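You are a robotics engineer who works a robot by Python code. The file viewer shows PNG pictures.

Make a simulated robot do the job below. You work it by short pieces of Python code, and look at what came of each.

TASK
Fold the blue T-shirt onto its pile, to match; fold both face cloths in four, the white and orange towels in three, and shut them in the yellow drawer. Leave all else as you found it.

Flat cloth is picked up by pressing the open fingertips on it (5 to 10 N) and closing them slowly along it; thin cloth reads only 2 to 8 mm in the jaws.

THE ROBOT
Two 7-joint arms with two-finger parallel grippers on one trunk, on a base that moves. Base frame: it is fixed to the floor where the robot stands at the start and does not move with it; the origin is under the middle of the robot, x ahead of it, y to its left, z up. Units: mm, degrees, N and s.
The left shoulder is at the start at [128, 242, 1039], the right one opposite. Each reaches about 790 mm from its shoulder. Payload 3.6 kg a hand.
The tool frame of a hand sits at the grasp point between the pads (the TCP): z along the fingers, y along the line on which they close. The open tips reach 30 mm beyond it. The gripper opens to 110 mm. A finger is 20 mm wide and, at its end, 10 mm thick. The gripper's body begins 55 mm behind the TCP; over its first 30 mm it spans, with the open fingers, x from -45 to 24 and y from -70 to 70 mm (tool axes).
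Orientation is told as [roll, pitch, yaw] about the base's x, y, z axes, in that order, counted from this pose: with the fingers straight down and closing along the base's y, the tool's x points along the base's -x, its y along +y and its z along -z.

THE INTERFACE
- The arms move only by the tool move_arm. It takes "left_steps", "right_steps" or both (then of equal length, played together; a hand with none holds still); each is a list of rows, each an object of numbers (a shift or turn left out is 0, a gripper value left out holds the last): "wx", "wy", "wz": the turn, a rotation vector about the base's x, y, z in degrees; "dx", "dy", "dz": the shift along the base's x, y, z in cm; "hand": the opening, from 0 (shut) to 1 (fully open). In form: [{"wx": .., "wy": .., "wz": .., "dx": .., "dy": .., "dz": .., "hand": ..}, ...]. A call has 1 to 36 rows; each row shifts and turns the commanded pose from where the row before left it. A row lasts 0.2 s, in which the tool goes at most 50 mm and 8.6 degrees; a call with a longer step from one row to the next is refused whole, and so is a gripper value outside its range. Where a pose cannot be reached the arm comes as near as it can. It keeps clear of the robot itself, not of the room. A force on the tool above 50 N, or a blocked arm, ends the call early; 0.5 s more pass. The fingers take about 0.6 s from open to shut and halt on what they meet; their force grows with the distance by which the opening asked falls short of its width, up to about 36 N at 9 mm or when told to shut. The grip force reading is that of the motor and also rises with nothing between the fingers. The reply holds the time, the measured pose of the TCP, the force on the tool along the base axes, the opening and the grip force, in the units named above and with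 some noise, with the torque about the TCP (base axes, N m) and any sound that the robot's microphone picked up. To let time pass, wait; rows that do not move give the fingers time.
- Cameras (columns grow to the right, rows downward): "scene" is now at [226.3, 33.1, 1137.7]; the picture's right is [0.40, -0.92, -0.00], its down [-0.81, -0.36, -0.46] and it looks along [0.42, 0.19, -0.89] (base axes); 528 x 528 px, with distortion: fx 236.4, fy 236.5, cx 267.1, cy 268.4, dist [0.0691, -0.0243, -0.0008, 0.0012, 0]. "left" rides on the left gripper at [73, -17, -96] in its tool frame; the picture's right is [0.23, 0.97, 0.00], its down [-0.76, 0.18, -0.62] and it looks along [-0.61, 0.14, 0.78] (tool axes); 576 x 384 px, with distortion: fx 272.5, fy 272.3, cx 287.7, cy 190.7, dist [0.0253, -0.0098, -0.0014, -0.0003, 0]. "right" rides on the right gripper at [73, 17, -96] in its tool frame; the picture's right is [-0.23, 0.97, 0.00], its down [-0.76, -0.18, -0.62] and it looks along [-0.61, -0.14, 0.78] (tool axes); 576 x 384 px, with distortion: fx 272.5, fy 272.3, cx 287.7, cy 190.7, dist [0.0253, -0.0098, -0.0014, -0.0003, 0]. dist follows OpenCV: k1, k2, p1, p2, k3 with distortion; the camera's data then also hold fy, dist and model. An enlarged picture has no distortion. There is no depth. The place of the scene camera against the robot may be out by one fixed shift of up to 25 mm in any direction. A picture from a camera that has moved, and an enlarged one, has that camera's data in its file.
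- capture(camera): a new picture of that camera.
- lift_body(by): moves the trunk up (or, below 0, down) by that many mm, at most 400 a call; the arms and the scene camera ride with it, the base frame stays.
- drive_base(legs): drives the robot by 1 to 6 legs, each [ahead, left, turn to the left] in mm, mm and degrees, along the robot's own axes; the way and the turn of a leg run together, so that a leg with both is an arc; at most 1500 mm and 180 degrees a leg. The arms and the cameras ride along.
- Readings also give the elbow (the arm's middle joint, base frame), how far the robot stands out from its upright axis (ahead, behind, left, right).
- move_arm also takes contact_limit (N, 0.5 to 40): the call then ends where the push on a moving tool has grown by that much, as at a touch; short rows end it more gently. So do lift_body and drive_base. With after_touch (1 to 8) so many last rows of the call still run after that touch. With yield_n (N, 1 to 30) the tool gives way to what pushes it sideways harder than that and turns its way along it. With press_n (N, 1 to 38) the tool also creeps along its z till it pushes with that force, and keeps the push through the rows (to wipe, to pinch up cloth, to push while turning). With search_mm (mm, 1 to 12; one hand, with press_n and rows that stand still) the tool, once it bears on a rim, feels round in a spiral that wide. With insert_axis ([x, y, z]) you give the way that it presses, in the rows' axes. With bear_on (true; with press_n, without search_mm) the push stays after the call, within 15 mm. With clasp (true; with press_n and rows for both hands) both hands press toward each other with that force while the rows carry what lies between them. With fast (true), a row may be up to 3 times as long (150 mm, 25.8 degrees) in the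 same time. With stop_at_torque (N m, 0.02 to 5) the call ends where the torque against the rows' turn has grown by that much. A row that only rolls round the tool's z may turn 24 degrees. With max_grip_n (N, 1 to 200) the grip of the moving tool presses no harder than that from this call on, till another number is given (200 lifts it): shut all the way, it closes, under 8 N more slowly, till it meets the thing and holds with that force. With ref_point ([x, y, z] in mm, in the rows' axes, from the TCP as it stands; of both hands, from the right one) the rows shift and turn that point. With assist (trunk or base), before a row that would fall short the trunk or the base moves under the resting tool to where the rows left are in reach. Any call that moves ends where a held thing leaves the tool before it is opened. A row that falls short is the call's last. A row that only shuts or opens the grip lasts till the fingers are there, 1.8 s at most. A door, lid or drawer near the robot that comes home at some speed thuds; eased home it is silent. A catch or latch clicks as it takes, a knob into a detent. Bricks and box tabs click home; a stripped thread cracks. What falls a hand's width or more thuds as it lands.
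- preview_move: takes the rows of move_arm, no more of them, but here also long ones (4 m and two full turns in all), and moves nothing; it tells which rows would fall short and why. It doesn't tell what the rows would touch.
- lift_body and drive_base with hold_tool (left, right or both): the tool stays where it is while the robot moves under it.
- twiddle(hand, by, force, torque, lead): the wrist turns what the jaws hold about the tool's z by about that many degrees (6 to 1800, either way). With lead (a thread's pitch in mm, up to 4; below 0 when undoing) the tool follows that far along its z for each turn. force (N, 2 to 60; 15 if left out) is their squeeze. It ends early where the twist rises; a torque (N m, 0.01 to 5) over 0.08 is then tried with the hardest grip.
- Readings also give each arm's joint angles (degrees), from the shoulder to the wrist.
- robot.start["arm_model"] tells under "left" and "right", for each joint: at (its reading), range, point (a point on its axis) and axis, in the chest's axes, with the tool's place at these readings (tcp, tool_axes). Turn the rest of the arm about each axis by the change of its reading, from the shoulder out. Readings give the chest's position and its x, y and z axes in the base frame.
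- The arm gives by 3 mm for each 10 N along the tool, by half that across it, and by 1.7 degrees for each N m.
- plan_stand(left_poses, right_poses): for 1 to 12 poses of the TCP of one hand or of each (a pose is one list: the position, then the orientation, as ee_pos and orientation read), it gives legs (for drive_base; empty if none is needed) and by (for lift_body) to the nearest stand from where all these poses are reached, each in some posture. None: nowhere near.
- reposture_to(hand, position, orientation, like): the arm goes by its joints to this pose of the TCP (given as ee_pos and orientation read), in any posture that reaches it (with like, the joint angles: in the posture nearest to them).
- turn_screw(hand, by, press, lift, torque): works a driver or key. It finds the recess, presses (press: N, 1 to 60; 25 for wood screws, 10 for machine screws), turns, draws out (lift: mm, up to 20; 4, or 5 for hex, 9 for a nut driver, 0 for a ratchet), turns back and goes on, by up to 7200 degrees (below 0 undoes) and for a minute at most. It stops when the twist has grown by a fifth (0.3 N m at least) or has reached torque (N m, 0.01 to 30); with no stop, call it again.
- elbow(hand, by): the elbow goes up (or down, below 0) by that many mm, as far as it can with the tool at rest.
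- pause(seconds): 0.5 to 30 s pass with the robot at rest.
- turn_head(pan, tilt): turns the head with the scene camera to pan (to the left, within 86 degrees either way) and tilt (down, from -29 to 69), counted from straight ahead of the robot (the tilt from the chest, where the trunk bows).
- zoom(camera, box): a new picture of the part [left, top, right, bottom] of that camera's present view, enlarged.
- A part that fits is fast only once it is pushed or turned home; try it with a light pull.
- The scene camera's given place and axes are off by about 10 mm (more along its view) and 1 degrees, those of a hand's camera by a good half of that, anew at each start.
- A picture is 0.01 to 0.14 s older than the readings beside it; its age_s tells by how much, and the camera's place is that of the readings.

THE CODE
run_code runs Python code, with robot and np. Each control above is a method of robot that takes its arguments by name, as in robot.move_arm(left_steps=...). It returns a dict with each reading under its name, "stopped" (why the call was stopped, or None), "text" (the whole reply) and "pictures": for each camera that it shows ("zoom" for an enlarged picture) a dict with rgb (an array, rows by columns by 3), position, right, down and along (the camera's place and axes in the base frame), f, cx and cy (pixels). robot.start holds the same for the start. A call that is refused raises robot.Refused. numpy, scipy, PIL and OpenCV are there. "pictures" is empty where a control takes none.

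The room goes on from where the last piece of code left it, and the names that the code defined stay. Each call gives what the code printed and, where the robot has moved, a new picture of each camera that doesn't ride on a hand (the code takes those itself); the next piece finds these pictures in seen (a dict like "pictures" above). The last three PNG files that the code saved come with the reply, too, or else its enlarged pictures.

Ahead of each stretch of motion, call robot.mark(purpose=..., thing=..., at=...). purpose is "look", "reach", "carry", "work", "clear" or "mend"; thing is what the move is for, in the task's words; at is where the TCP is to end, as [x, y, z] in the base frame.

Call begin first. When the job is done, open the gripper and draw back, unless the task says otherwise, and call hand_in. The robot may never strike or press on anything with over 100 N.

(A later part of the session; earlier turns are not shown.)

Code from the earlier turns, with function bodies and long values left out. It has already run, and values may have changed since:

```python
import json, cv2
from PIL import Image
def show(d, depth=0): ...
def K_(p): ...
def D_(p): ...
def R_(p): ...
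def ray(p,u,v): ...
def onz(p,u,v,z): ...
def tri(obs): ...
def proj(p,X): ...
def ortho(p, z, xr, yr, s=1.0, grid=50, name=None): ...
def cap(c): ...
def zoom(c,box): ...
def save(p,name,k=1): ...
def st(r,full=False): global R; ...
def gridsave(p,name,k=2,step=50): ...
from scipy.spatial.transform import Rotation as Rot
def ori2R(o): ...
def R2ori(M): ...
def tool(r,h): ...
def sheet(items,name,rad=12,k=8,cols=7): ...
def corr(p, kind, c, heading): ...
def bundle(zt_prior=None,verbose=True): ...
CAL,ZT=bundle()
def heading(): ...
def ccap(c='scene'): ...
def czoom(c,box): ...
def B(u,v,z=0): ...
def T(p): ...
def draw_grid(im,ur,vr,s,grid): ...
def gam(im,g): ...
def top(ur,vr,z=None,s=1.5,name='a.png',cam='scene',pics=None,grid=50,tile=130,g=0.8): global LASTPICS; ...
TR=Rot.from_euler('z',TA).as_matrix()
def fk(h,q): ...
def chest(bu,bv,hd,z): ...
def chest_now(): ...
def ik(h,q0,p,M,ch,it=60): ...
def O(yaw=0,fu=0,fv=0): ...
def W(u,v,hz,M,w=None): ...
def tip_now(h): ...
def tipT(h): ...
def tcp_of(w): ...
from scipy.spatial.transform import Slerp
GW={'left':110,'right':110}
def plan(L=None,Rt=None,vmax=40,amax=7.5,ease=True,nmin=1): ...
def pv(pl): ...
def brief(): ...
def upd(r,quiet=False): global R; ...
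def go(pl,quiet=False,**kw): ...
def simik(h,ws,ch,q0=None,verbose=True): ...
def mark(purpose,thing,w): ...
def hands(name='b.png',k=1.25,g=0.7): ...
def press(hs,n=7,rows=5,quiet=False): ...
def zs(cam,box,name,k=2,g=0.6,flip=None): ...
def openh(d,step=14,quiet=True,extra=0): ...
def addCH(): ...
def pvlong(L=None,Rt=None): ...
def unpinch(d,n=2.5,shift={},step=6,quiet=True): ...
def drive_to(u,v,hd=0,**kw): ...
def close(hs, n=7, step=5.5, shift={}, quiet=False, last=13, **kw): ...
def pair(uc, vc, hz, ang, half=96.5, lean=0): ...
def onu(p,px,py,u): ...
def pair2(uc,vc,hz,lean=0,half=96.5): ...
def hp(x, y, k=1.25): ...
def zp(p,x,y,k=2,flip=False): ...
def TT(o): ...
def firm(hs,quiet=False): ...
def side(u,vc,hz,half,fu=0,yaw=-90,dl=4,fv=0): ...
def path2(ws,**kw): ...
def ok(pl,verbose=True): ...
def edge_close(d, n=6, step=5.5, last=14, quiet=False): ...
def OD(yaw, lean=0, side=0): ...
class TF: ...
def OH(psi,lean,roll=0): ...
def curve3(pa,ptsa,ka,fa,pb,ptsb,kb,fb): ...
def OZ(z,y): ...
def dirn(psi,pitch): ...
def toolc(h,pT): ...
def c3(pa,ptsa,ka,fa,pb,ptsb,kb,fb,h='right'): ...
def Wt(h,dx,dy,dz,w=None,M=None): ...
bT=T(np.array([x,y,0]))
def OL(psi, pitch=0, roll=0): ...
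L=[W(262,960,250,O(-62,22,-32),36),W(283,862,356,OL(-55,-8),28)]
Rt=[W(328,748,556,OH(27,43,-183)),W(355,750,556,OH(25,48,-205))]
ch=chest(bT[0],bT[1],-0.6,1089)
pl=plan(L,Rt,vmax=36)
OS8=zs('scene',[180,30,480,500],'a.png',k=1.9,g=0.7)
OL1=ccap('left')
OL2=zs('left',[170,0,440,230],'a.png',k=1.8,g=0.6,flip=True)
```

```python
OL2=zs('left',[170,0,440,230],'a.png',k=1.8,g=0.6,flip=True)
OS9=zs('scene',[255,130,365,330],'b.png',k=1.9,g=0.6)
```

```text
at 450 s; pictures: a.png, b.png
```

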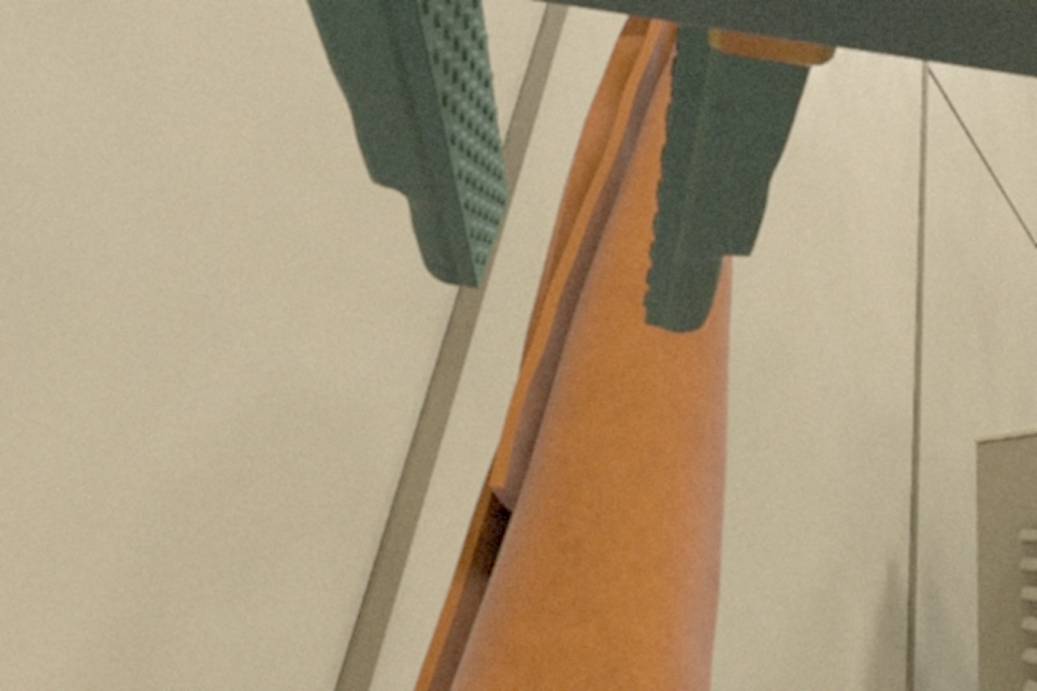

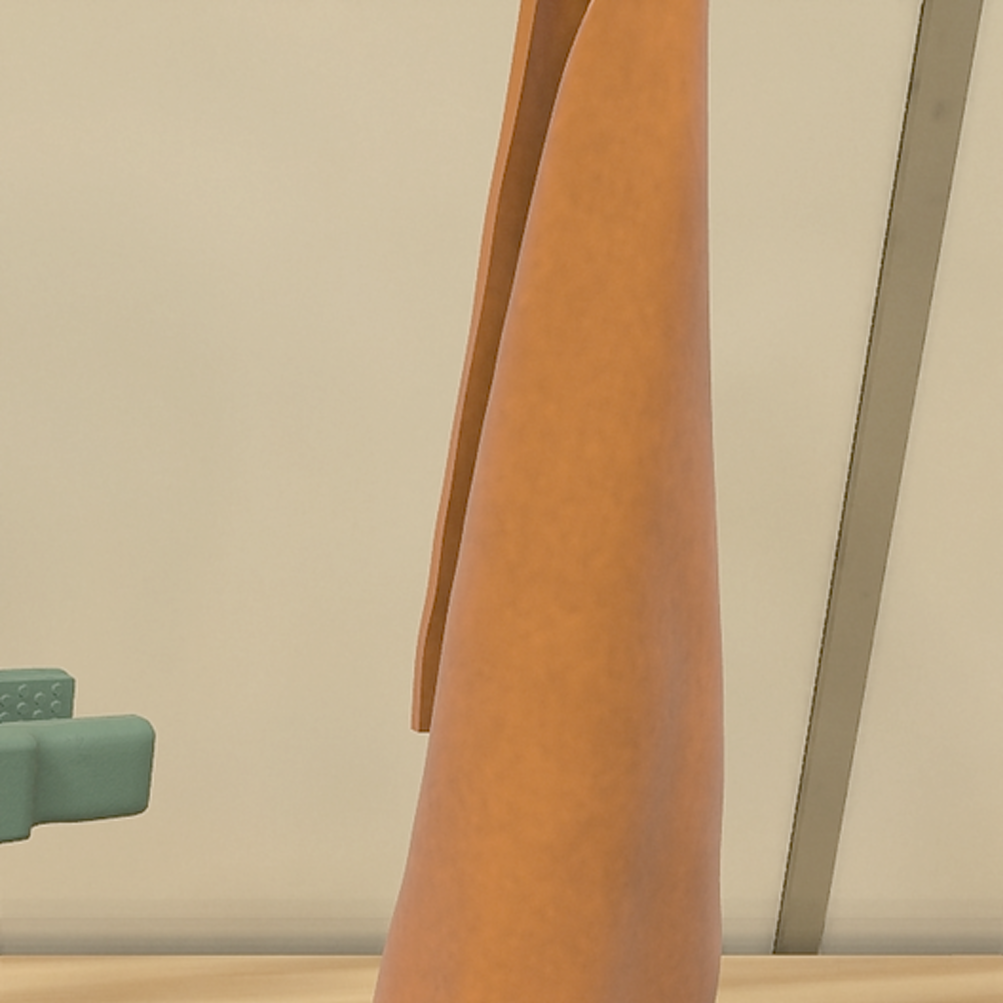

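```python
x,e=TT([zp(OL2,497,487,1.8,True),zp(OS9,415,731,1.9)]); print('D',x,e,toolc('left',x))
print('short edge'); c3(OL2,[(512,430),(535,350),(565,265),(600,185),(630,90)],1.8,True,OS9,[(415,731),(420,640),(432,590),(458,420),(485,250),(520,0)],1.9,False,'left')
# check of the cameras on the left fingers
for nm,a,b in [('near finger',(646,324),(152,812)),('far finger',(477,286),(74,770))]:
    x,e=TT([zp(OL2,*a,1.8,True),zp(OS9,*b,1.9)]); print(nm,x,e,toolc('left',x))
def rayT(o):
    p,d=ray(*o); p=T(p); p[2]-=ZT; return p,TR.T@d
def athz(o,z):
    p,d=rayT(o); return (p+d*(z-p[2])/d[2])
# horizontal bearings near the corner's height
for nm,o in [('L: D',zp(OL2,497,487,1.8,True)),('L: D inner',zp(OL2,512,511,1.8,True)),('L: fold silhouette',zp(OL2,523,480,1.8,True)),('L: long edge',zp(OL2,487,500,1.8,True)),('L: right sil',zp(OL2,722,480,1.8,True)),
             ('S: D',zp(OS9,415,731,1.9)),('S: fold sil',zp(OS9,430,731,1.9)),('S: right sil',zp(OS9,722,731,1.9))]:
    p,d=rayT(o); print(nm,p.round(0),'az',np.degrees(np.arctan2(d[1],d[0])).round(1),'el',np.degrees(np.arcsin(d[2]/np.linalg.norm(d))).round(1))
```

```text
D [361. 783. 323.] [1.7, 1.7] [ 17.3  18.3 113. ]
short edge
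(512, 430) (array([363., 782., 340.]), [0.1, 0.1]) [  0.2  19.4 112.6]
(535, 350) (array([365., 779., 365.]), [0.1, 0.1]) [-25.1  19.4 112.6]
(565, 265) (array([364., 776., 394.]), [0.0, 0.0]) [-54.   16.9 110.4]
(600, 185) (array([359., 773., 425.]), [0.1, 0.1]) [-84.7  11.2 105.7]
(630, 90) (array([359., 769., 466.]), [0.2, 0.2]) [-125.8    8.9  103.1]
near finger [269. 852. 342.] [4.3, 4.3] [ 13.8 -17.7   2.2]
far finger [290. 873. 342.] [3.7, 3.7] [14.6 11.5 -2.9]
L: D [187. 967. 305.] az -46.4 el 4.3
L: D inner [187. 967. 305.] az -47.6 el 3.2
L: fold silhouette [187. 967. 305.] az -47.9 el 5.1
L: long edge [187. 967. 305.] az -45.9 el 3.5
L: right sil [187. 967. 305.] az -60.2 el 7.8
S: D [ 30. 823. 450.] az -6.9 el -21.2
S: fold sil [ 30. 823. 450.] az -7.7 el -21.1
S: right sil [ 30. 823. 450.] az -21.6 el -19.9
at 450 s; pictures: none, as the robot has not moved
```

```python
zD=dirn(-65,0); MD=OL(-65,0)
E=np.array([362,774.5,425.])
L=[W(322,828,402,OL(-61,-4),24),W(*(E-zD*22),MD,20)]
mark('reach','orange towel',L[-1])
pl=plan(L,None,vmax=28)
if ok(pl): go(pl)
OL2=zs('left',[170,0,440,230],'a.png',k=1.8,g=0.6,flip=True)
OS9=zs('scene',[255,110,365,310],'b.png',k=1.9,g=0.6)
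```

```text
rows 6 every row is in reach
t=452.1 stop=None base=[-249.  806.] hd=-0.6 chestz=1089.4
 l: tip=[352.4 795.2 425.2] o=[-128.9  -89.9   64. ] F=[0.1, 0.5, 0.2] w=20.3 g=0.0 q=[99, 36, -56, 102, 99, -36, 12]
 r: tip=[355.6 749.7 556.3] o=[-45.2 -18.1  97.7] F=[-0.6, 1.6, -1.0] w=3.5 g=35.6 q=[143, 11, -65, 55, -133, 114, 101]
  >> left joints allow a turn about the tool's z of: [180.0, -220.0]
at 452 s; pictures: scene, a.png, b.png
```

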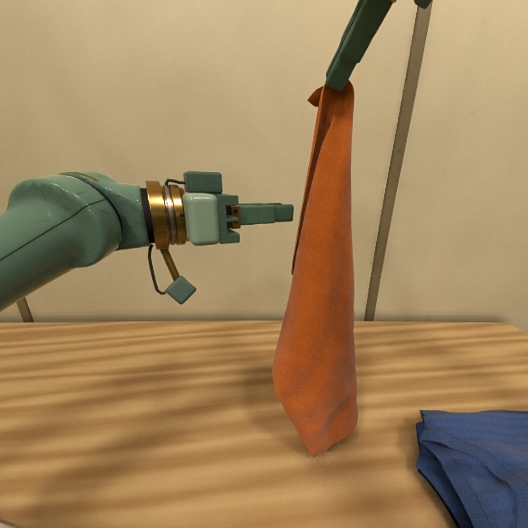

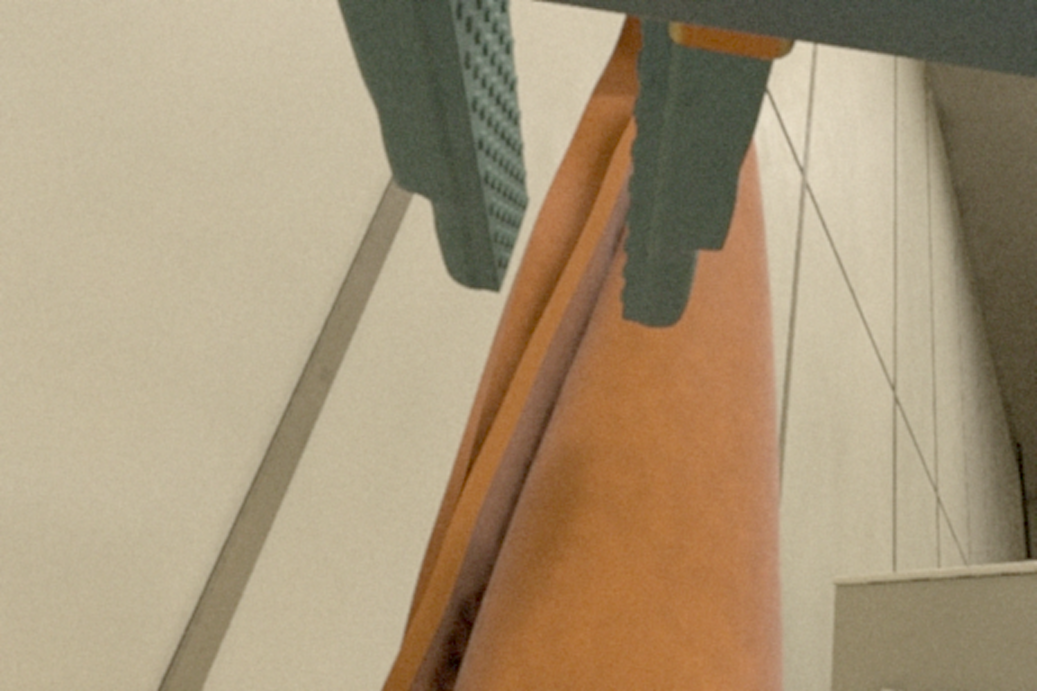

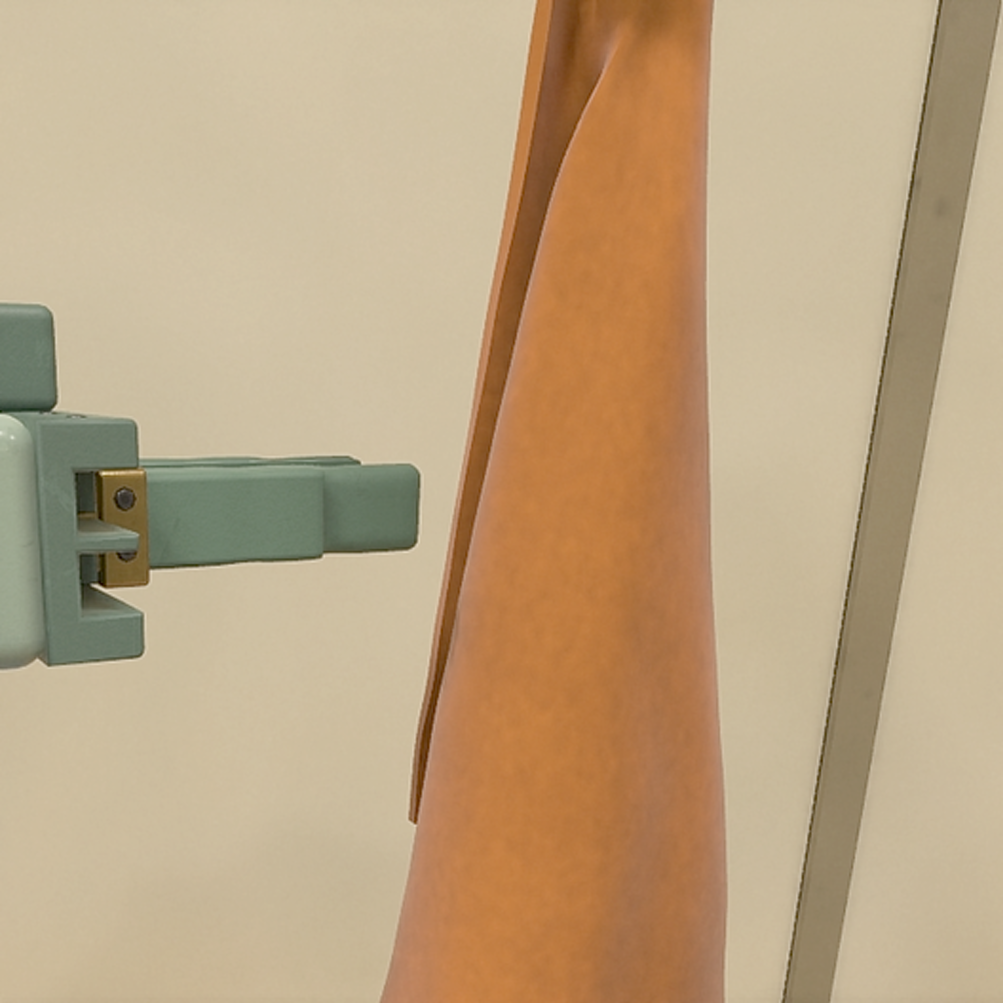

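```python
print('short edge'); c3(OL2,[(440,580),(480,480),(520,385),(560,285),(600,195)],1.8,True,OS9,[(413,820),(420,730),(430,690),(452,540),(470,440),(500,260),(540,0)],1.9,False,'left')
def sil(p,side,rows):
    im=p['rgb'].astype(int); m=(im[...,0]>im[...,1]*1.55)&(im[...,0]>50); out=[]
    for y in rows:
        xs=np.where(m[y])[0]
        if len(xs)>4: out.append((xs.max()+.5 if side>0 else xs.min()-.5,y))
    return out
s1=sil(OL1,+1,range(5,200,2)); s2=sil(OL2,+1,range(20,330,25))
for x,y in s2:
    best=min((TT([(OL2,x,y),(OL1,a,b)]) for a,b in s1),key=lambda r:r[1][0]); print((x,y),best,toolc('left',best[0]))
```

```text
short edge
(440, 580) (array([373., 777., 373.]), [0.3, 0.3]) [52.2 11.  25.2]
(480, 480) (array([372., 775., 390.]), [0.2, 0.2]) [35.2  9.2 26.6]
(520, 385) (array([371., 773., 409.]), [0.0, 0.0]) [16.2  7.5 28. ]
(560, 285) (array([370., 770., 433.]), [0.2, 0.2]) [-7.8  5.3 30.3]
(600, 195) (array([367., 768., 458.]), [0.0, 0.0]) [-32.8   1.7  30.8]
(np.float64(353.5), 20) (array([388., 762., 363.]), [0.2, 0.2]) [62.2 18.2 45.1]
(np.float64(347.5), 45) (array([393., 757., 370.]), [0.1, 0.1]) [55.2 20.6 51.8]
(np.float64(340.5), 70) (array([391., 759., 378.]), [0.2, 0.2]) [47.2 19.7 49.1]
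(np.float64(332.5), 95) (array([390., 761., 386.]), [0.3, 0.3]) [39.2 19.6 46.9]
(np.float64(324.5), 120) (array([396., 753., 397.]), [0.3, 0.3]) [28.2 21.6 56.7]
(np.float64(316.5), 145) (array([396., 754., 406.]), [0.5, 0.5]) [19.2 22.  55.8]
(np.float64(308.5), 170) (array([393., 756., 417.]), [0.5, 0.5]) [ 8.2 20.1 52.7]
(np.float64(300.5), 195) (array([394., 754., 428.]), [0.0, 0.0]) [-2.8 20.2 55. ]
(np.float64(291.5), 220) (array([397., 750., 442.]), [0.6, 0.6]) [-16.8  21.2  59.9]
(np.float64(282.5), 245) (array([396., 751., 455.]), [0.3, 0.3]) [-29.8  20.7  58.6]
(np.float64(273.5), 270) (array([395., 751., 469.]), [0.2, 0.2]) [-43.8  19.8  58.1]
(np.float64(262.5), 295) (array([393., 750., 484.]), [0.4, 0.4]) [-58.8  17.5  58.2]
(np.float64(251.5), 320) (array([355., 796., 452.]), [4.9, 4.9]) [-26.8   2.7   0.4]
at 452 s; pictures: none, as the robot has not moved
```

```python
t0,M0=tip_now('left')
for px in [(623,318),(500,290)]:
    o,d=ray(*zp(OL2,*px,1.8,True)); o=M0.T@(o-t0); d=M0.T@d; print((o-d*o[2]/d[2]).round(1))
ws=[Wt('left',4,9,20,20),Wt('left',14,11,39,20),Wt('left',42,15,42,18),Wt('left',68,18,41,16)]
mark('reach','orange towel',ws[-1])
pl=plan(ws,None,vmax=12)
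if ok(pl): go(pl)
OL2=zs('left',[170,0,440,230],'a.png',k=1.8,g=0.6,flip=True)
OS9=zs('scene',[255,170,365,330],'b.png',k=1.9,g=0.6)
```

```text
[ 10.3 -11.    0. ]
[ 9.9 10.9  0. ]
rows 10 every row is in reach
t=454.6 stop=None base=[-249.  806.] hd=-0.6 chestz=1089.4
 l: tip=[386.3 765.2 356.8] o=[-120.5  -89.8   55.7] F=[0.2, 0.1, 0.5] w=15.4 g=0.1 q=[91, 30, -57, 97, 95, -31, 2]
 r: tip=[355.6 749.7 556.3] o=[-45.2 -18.1  97.7] F=[-0.5, 1.5, -1.2] w=3.5 g=35.5 q=[143, 11, -65, 55, -133, 115, 101]
  >> left joints allow a turn about the tool's z of: [170.0, -230.0]
at 456 s; pictures: scene, a.png, b.png
```

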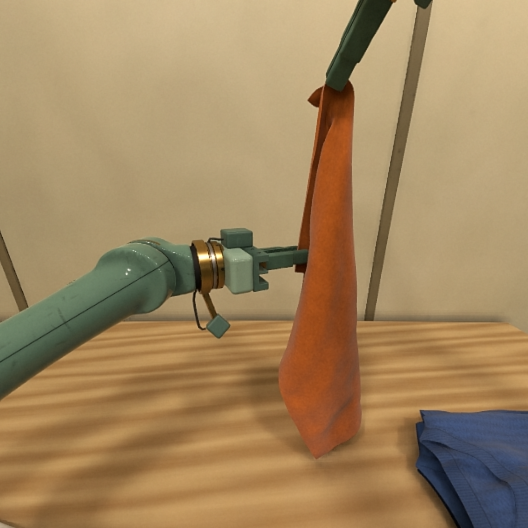

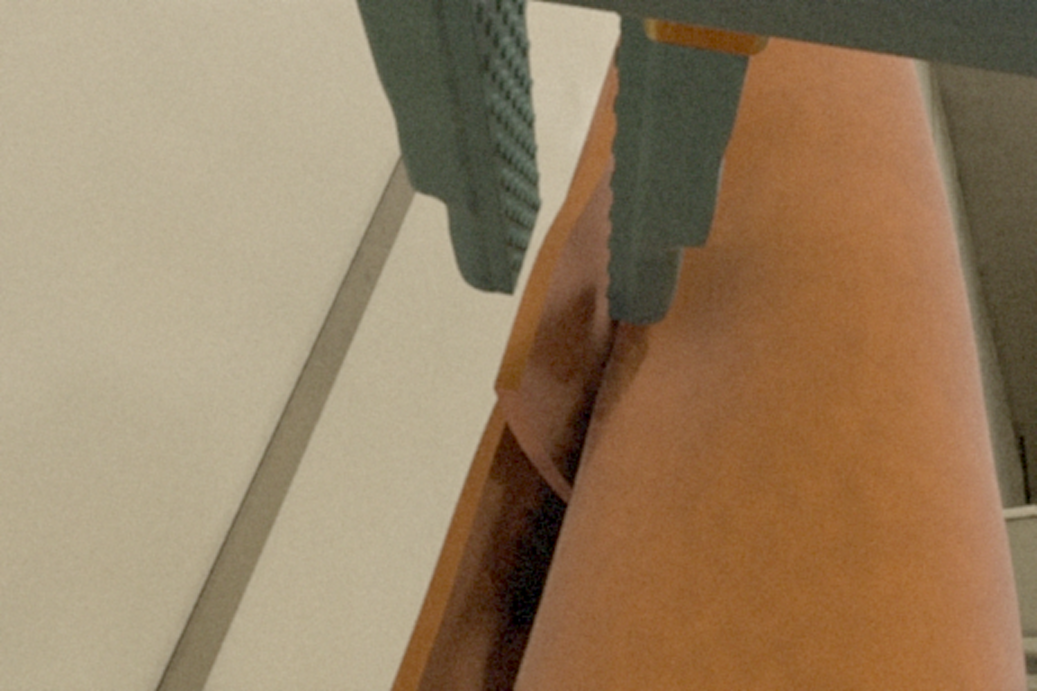

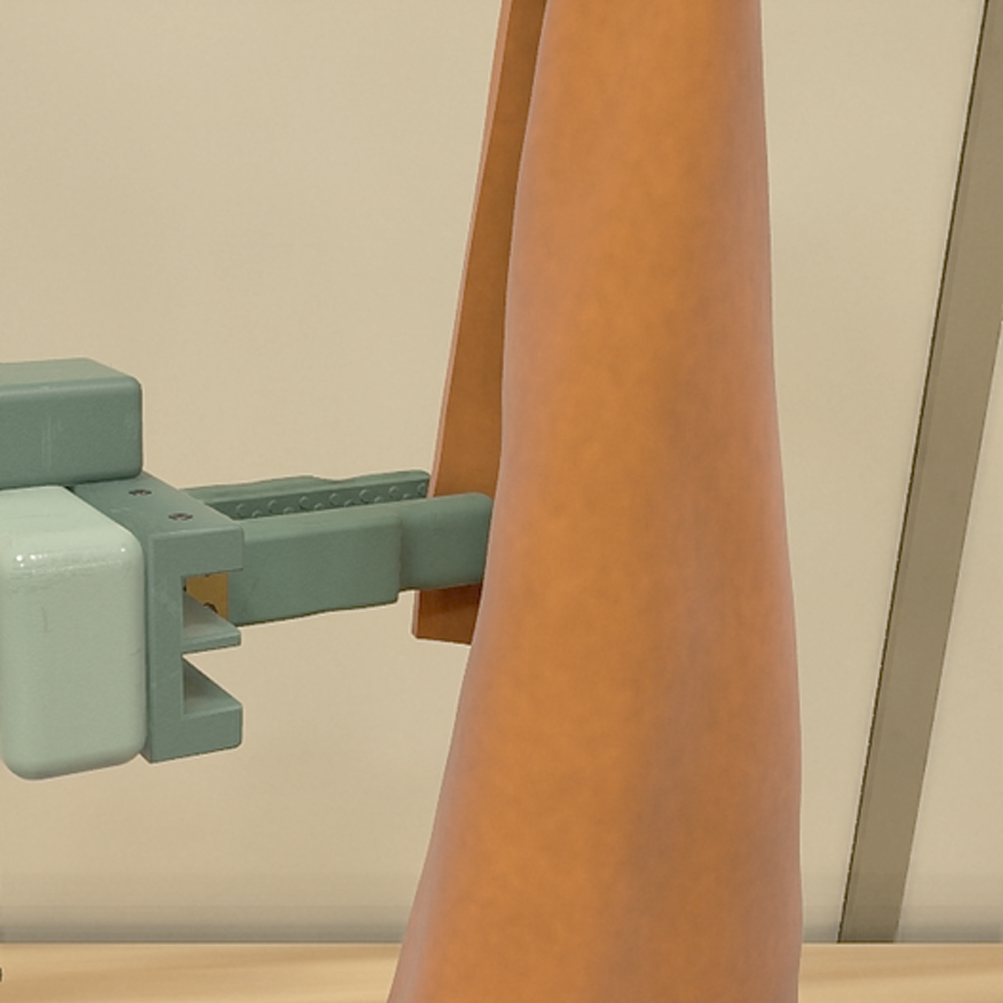

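```python
w=Wt('left',-6,2,10)
mark('reach','orange towel',w)
go(plan([w],None,vmax=6),quiet=True)
upd(robot.move_arm(left_steps=[{'hand':0.0}]*2)); GW['left']=0; firm(['left'])
OL2=zs('left',[170,0,440,230],'a.png',k=1.5,g=0.6,flip=True)
OS9=zs('scene',[255,170,365,330],'b.png',k=1.5,g=0.6)
```

```text
t=458.7 stop=None base=[-249.  806.] hd=-0.6 chestz=1089.4
 l: tip=[392.3 757.3 363.5] o=[-103.3  -89.7   38.6] F=[0.2, 0.4, 0.2] w=2.4 g=36.0 q=[92, 28, -58, 94, 96, -31, 2]
 r: tip=[355.6 749.7 556.3] o=[-45.2 -18.1  97.7] F=[-0.6, 1.5, -0.9] w=3.5 g=36.4 q=[143, 11, -65, 55, -133, 114, 101]
  >> left joints allow a turn about the tool's z of: [170.0, -230.0]
at 460 s; pictures: scene, a.png, b.png
```

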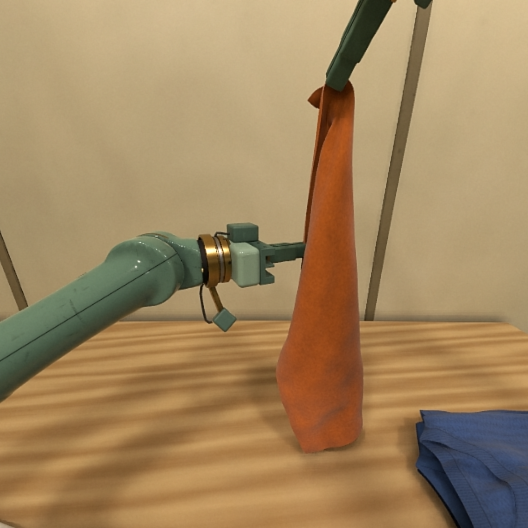

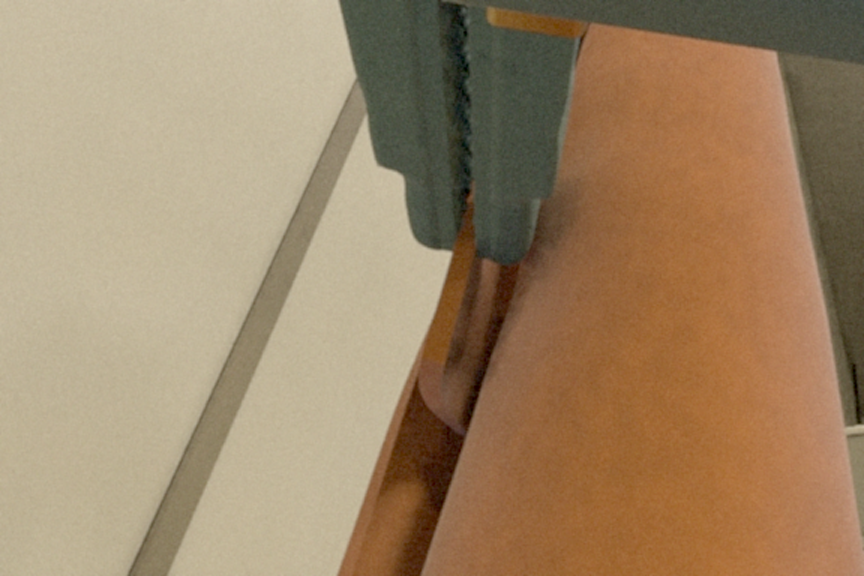

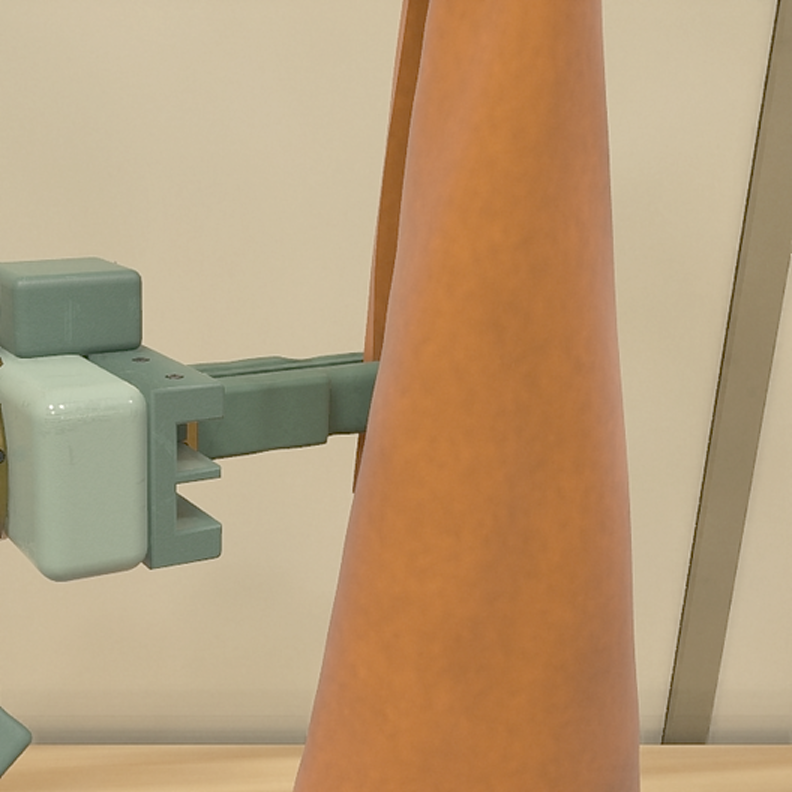

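```python
ch=chest(bT[0],bT[1],-0.6,1089)
def rollto(h,ws,j7,q0=None):
    # keep place and pointing of each waypoint, roll about the tool's z so that joint 7 reads j7
    q=np.array(R[h+'_joint angles']) if q0 is None else q0; out=[]; Mp=None
    for w,j in zip(ws,j7):
        # orientation with this z nearest to the last one
        Mp=tool(R,h)[1] if Mp is None else Mp
        z=w[1][:,2]; ax=np.cross(Mp[:,2],z); an=np.arcsin(min(1,np.linalg.norm(ax)))
        M=(Rot.from_rotvec(ax/np.linalg.norm(ax)*an).as_matrix() if an>1e-6 else np.eye(3))@Mp
        M=M@Rot.from_euler('z',-30,degrees=True).as_matrix() if q[6]>130 else M
        q,e,a,P=ik(h,q,tcp_of((w[0],M,None)),M,ch)
        M=M@Rot.from_euler('z',j-q[6],degrees=True).as_matrix()
        q[6]=j; q,e,a,P=ik(h,q,tcp_of((w[0],M,None)),M,ch); out.append((w[0],M,w[2])); Mp=M
        print(T(w[0]).round(0),q.round(0),round(e,1),round(a,1),'x',(TR.T@M[:,0]).round(2),'y',(TR.T@M[:,1]).round(2))
    return out
Rt0=[W(365,742,556,OH(24,52)),W(380,726,552,OH(22,56)),W(392,712,546,OH(20,60)),W(400,704,540,OH(20,62))]
Rt=rollto('right',Rt0,[115,132,148,158])
Ml0=tool(R,'left')[1]; Ml1=O(-90,55,-8); sl=Slerp([0,1],Rot.from_matrix([Ml0,Ml1]))
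L=[]
for w,th,rad,du in zip(Rt0,[18,42,68,90],[192,190,192,196],[28,15,5,0]):
    p=T(w[0])-[0,0,ZT]; r_=np.sqrt(rad**2-du**2)
    L.append(W(p[0]+du,p[1]+r_*np.sin(np.radians(th)),p[2]-r_*np.cos(np.radians(th))+4*th/90,sl(th/90).as_matrix()))
simik('left',L,ch)
pl=plan(L,Rt,vmax=30); ok(pl)
```

```text
[ 365.  742. 1357.] [ 143.   15.  -67.   61. -130.  108.  116.] 0.0 0.0 x [ 0.03 -0.9  -0.43] y [-0.69  0.29 -0.66]
[ 380.  726. 1353.] [ 141.   19.  -69.   66. -129.  102.  132.] 0.0 0.0 x [-0.1  -0.81 -0.58] y [-0.63  0.5  -0.59]
[ 392.  712. 1347.] [ 142.   23.  -74.   71. -126.   93.  147.] 0.0 0.0 x [-0.16 -0.71 -0.68] y [-0.56  0.64 -0.53]
[ 400.  704. 1341.] [ 144.   26.  -80.   74. -120.   85.  156.] 0.1 0.0 x [-0.18 -0.65 -0.74] y [-0.53  0.7  -0.49]
l [ 393.  801. 1177.] err 0.0 0.0 q [103.  34. -62.  96.  99. -45.   4.] elb [ 137. 1198. 1090.] d 446.0
l [ 395.  853. 1214.] err 0.0 0.0 q [119.  36. -69.  92. 106. -66.   4.] elb [ 121. 1207. 1162.] d 458.0
l [ 397.  890. 1278.] err 0.0 0.0 q [136.  30. -76.  81. 112. -87.  -1.] elb [ 103. 1175. 1239.] d 494.0
l [ 400.  900. 1345.] err 0.0 0.0 q [ 146.   18.  -80.   64.  112. -103.   -9.] elb [  88. 1113. 1291.] d 539.0
rows 13 every row is in reach
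at 460 s; pictures: scene
```

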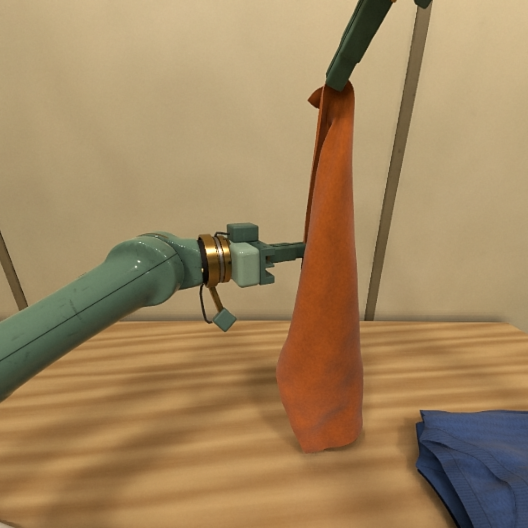

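```python
mark('work','orange towel',L[-1])
go(pl)
OS8=zs('scene',[110,30,450,500],'a.png',k=1.9,g=0.7); HP=hands('b.png')
```

```text
t=462.9 stop=None base=[-249.  806.] hd=-0.6 chestz=1089.2
 l: tip=[400.5 899.7 543.4] o=[ 55.1  -6.8 -93.9] F=[0.3, -0.7, 0.5] w=2.4 g=36.0 q=[145, 18, -77, 64, 111, -105, -8]
 r: tip=[399.3 704.7 540.6] o=[-45.8 -47.5  74.1] F=[-0.8, 3.1, -0.6] w=3.5 g=35.8 q=[131, 21, -56, 73, -145, 104, 145]
  >> left joints allow a turn about the tool's z of: [170.0, -190.0]
  >> right joints allow a turn about the tool's z of: [30.0, -330.0]
at 465 s; pictures: scene, a.png, b.png
```

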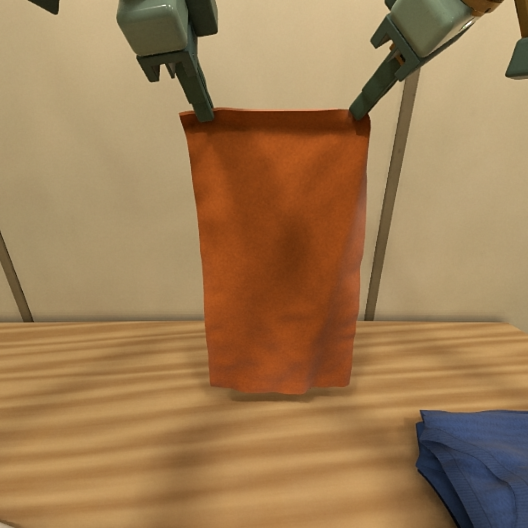

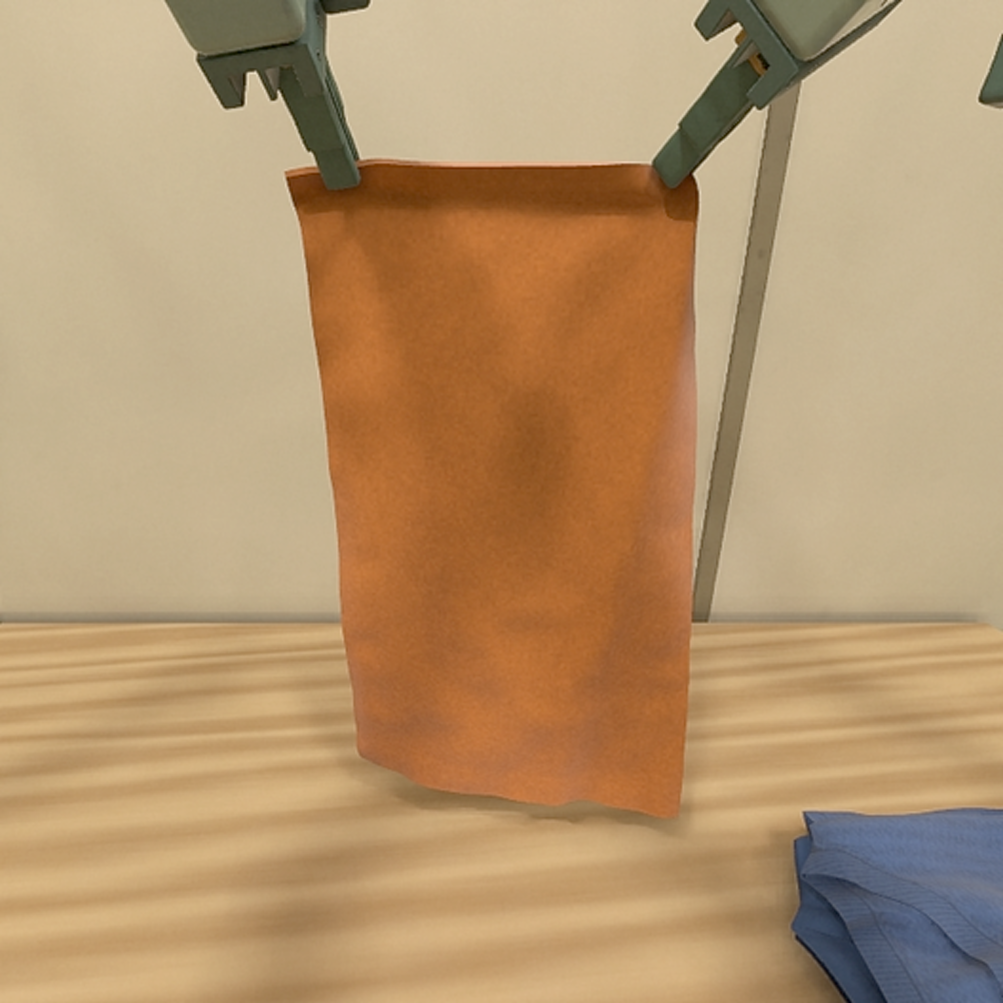

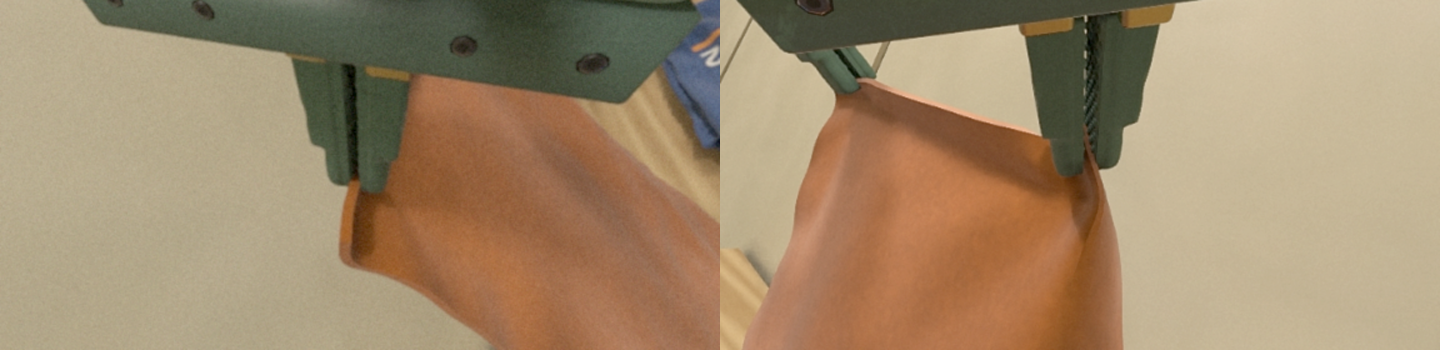

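```python
OS8=zs('scene',[110,30,450,500],'a.png',k=1.9,g=0.7)
HP=[ccap('left'),ccap('right')]
Image.fromarray(np.vstack([cv2.resize(gam(p['rgb'],.7)[::-1,::-1],None,fx=1.4,fy=1.4,interpolation=cv2.INTER_CUBIC) for p in HP])).save('b.png')
```

```text
at 468 s; pictures: a.png, b.png
```

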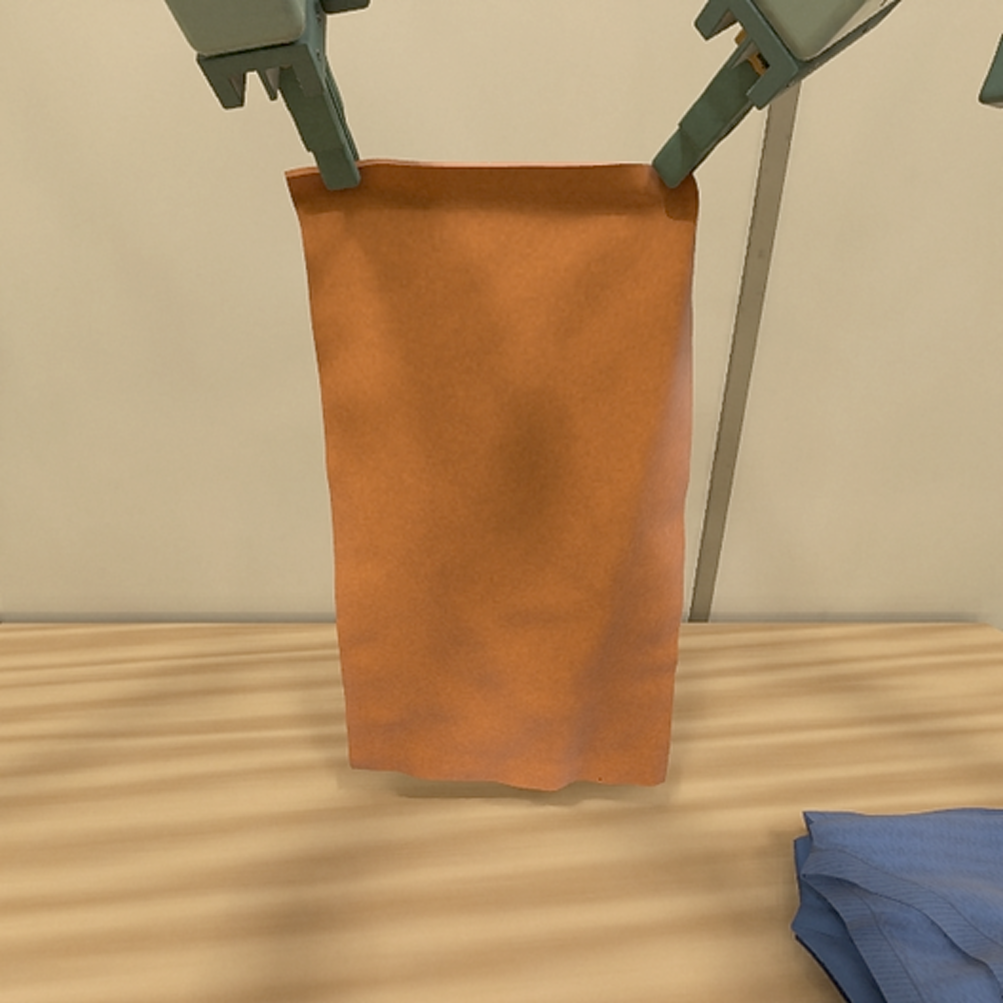

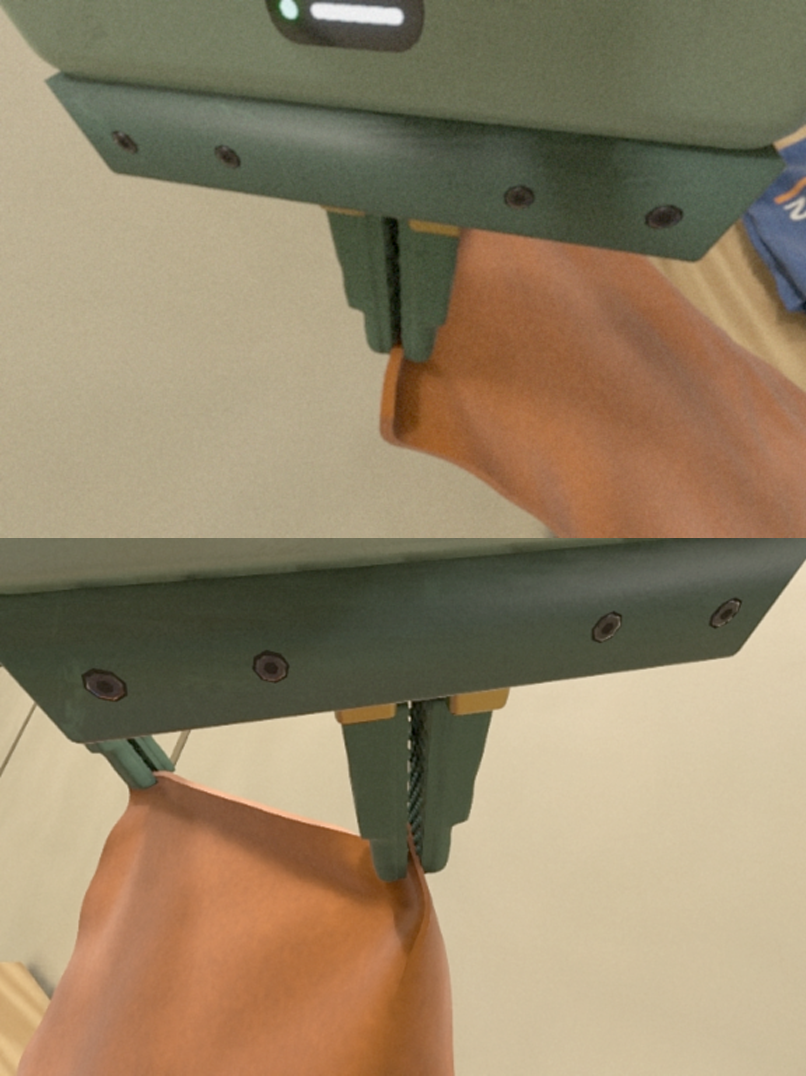

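```python
for x,y in [(287,172),(698,190),(312,330),(694,330),(330,500),(686,500),(340,640),(678,640),(350,768),(666,782),(560,790)]:
    print((x,y),onu(*zp(OS8,x,y,1.9),405))
```

```text
(287, 172) [405. 937. 537.]
(698, 190) [405. 682. 529.]
(312, 330) [405. 931. 445.]
(694, 330) [405. 673. 446.]
(330, 500) [405. 929. 324.]
(686, 500) [405. 662. 325.]
(340, 640) [405. 932. 202.]
(678, 640) [405. 652. 202.]
(350, 768) [405. 934.  66.]
(666, 782) [405. 643.  49.]
(560, 790) [405. 741.  40.]
at 468 s; pictures: none, as the robot has not moved
```

```python
pp=[(385,505,60),(345,468,56),(272,410,46),(195,342,30)]
Rt0=[W(u,704,z,OH(hd,l)) for (u,z,l),hd in zip(pp,[18,15,12,10])]
Rt=rollto('right',Rt0,[160,160,160,160])
L=[W(u,900,z+3,O(-90,l-4,fv)) for (u,z,l),fv in zip(pp,[-7,-5,-3,0])]
mark('work','orange towel',Rt[-1])
pl=plan(L,Rt,vmax=26)
if ok(pl):
    upd(robot.turn_head(pan=0,tilt=50),True)
    go(pl)
S=ccap('scene'); HP=hands('c.png')
a=top((100,520),(600,1050),s=1.6,name='a.png',z=ZT+4,pics=[HP[0]])
b=top((100,520),(600,1050),s=1.6,name='b.png',z=ZT+2,pics=[HP[1]])
```

```text
[ 385.  704. 1306.] [ 132.   27.  -65.   84. -139.  101.  158.] 0.0 0.0 x [-0.25 -0.62 -0.75] y [-0.51  0.74 -0.44]
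[ 345.  704. 1269.] [ 138.   32.  -75.   95. -132.  101.  157.] 0.1 0.0 x [-0.22 -0.77 -0.6 ] y [-0.56  0.61 -0.57]
[ 272.  704. 1211.] [ 144.   35.  -81.  109. -124.  107.  157.] 0.1 0.0 x [-0.24 -0.87 -0.43] y [-0.67  0.47 -0.58]
[ 195.  704. 1143.] [ 148.   35.  -86.  118. -109.  110.  159.] 0.1 0.0 x [-0.27 -0.93 -0.25] y [-0.83  0.35 -0.44]
rows 13 every row is in reach
t=472.2 stop=None base=[-249.  806.] hd=-0.6 chestz=1089.2
 l: tip=[194.  900.2 345. ] o=[ 26.6   0.1 -90.3] F=[0.5, -3.6, 0.4] w=2.4 g=36.1 q=[153, 31, -91, 114, 148, -113, 30]
 r: tip=[195.1 703.1 341.4] o=[-26.9 -14.4  73.9] F=[-0.8, 4.4, 0.1] w=3.5 g=35.6 q=[131, 32, -66, 118, -131, 134, 148]
  >> left joints allow a turn about the tool's z of: [230.0, -150.0]
  >> right joints allow a turn about the tool's z of: [40.0, -330.0]
at 473 s; pictures: scene, c.png, a.png, b.png
```

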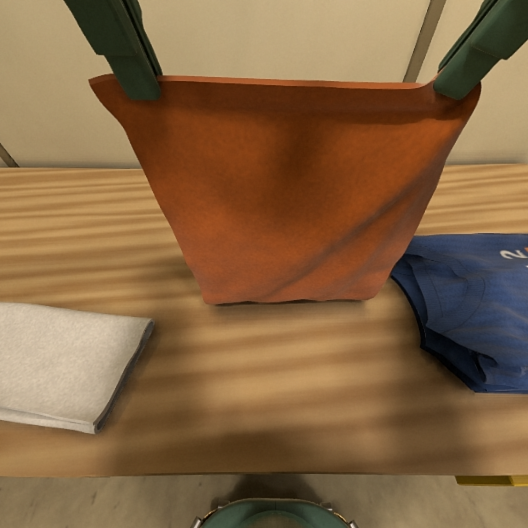

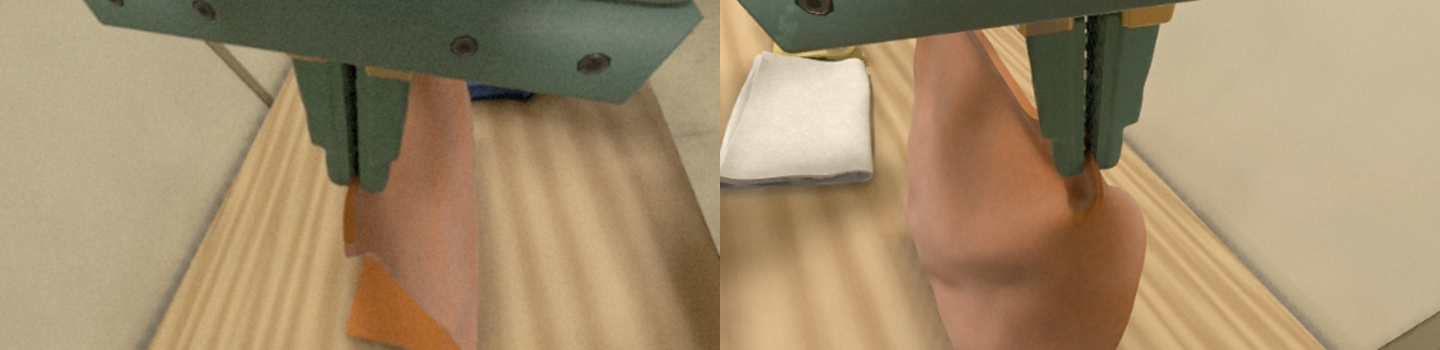

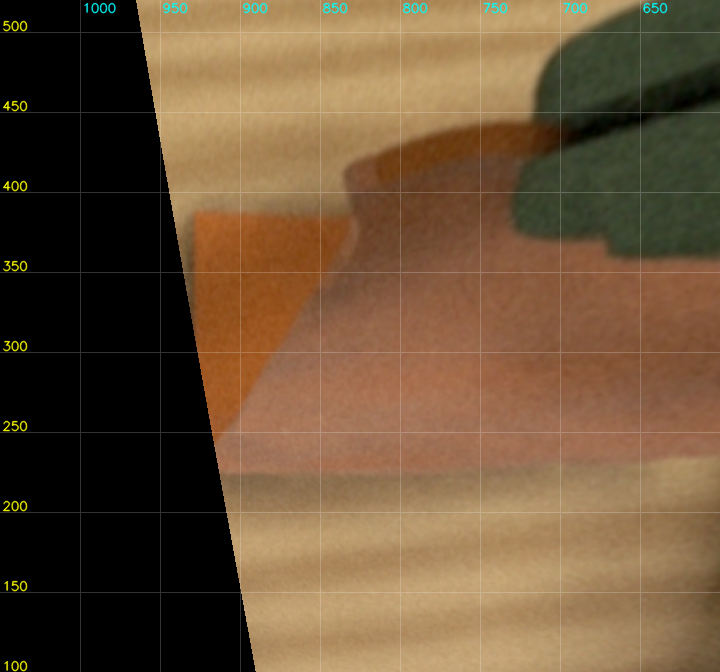

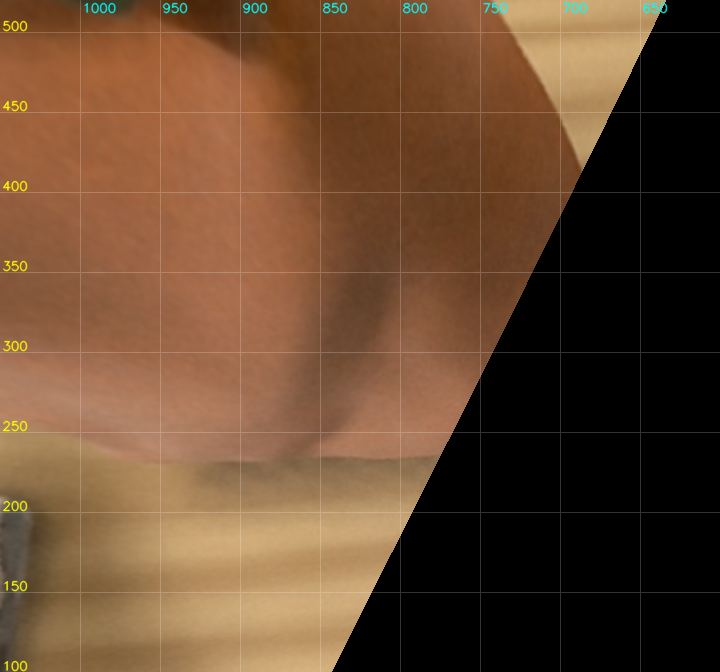

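```python
for px in [(205,303),(372,299)]: print(T(onz(S,*px,ZT+4)).round(0))
pp=[(136,280,12,12),(88,200,-3,-3),(94,138,-10,-6),(138,82,-16,-5),(180,52,-20,-2)]
Rt0=[W(u,703,z-3,O(0,lr,fv)) for (u,z,l,lr),fv in zip(pp,[3,0,-2,-5,-8])]
Rt=rollto('right',Rt0,[162]*5)
L=[W(u,897,z+1,O(-90,l)) for (u,z,l,lr) in pp]
mark('work','orange towel',Rt[-1])
pl=plan(L,Rt,vmax=26)
if ok(pl): go(pl)
HP=hands('b.png'); top((0,450),(550,1050),s=2,name='a.png',z=ZT+6);
```

```text
[239. 939. 805.]
[246. 626. 805.]
[ 136.  703. 1078.] [ 125.   31.  -66.  123. -118.  134.  160.] 0.0 0.0 x [-0.38 -0.92 -0.13] y [-0.9   0.39 -0.17]
[ 88. 703. 998.] [ 114.   31.  -71.  129. -110.  128.  160.] 0.1 0.0 x [-0.22 -0.98  0.01] y [-0.97  0.22  0.05]
[ 94. 703. 936.] [ 113.   31.  -83.  130. -110.  116.  160.] 0.1 0.0 x [-0.16 -0.99  0.05] y [-0.98  0.16  0.1 ]
[138. 703. 880.] [ 117.   29. -100.  123. -110.  103.  160.] 0.1 0.0 x [-0.18 -0.98  0.1 ] y [-0.98  0.19  0.07]
[180. 703. 850.] [ 122.   23. -112.  115. -107.   93.  160.] 0.1 0.0 x [-0.2  -0.97  0.14] y [-0.98  0.2   0.01]
rows 16 every row is in reach
t=476.7 stop=None base=[-249.  806.] hd=-0.6 chestz=1089.2
 l: tip=[179.1 896.5  52.3] o=[-20.4   0.3 -89.6] F=[0.5, -2.7, 0.3] w=2.4 g=36.1 q=[113, 27, -105, 102, 146, -101, 13]
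 r: tip=[179.8 703.2  48.4] o=[ 0.9  7.8 78.6] F=[-0.5, 2.6, 0.1] w=3.5 g=36.1 q=[100, 27, -88, 115, -135, 124, 146]
  >> left joints allow a turn about the tool's z of: [230.0, -190.0]
  >> right joints allow a turn about the tool's z of: [40.0, -330.0]
at 477 s; pictures: scene, b.png, a.png
```

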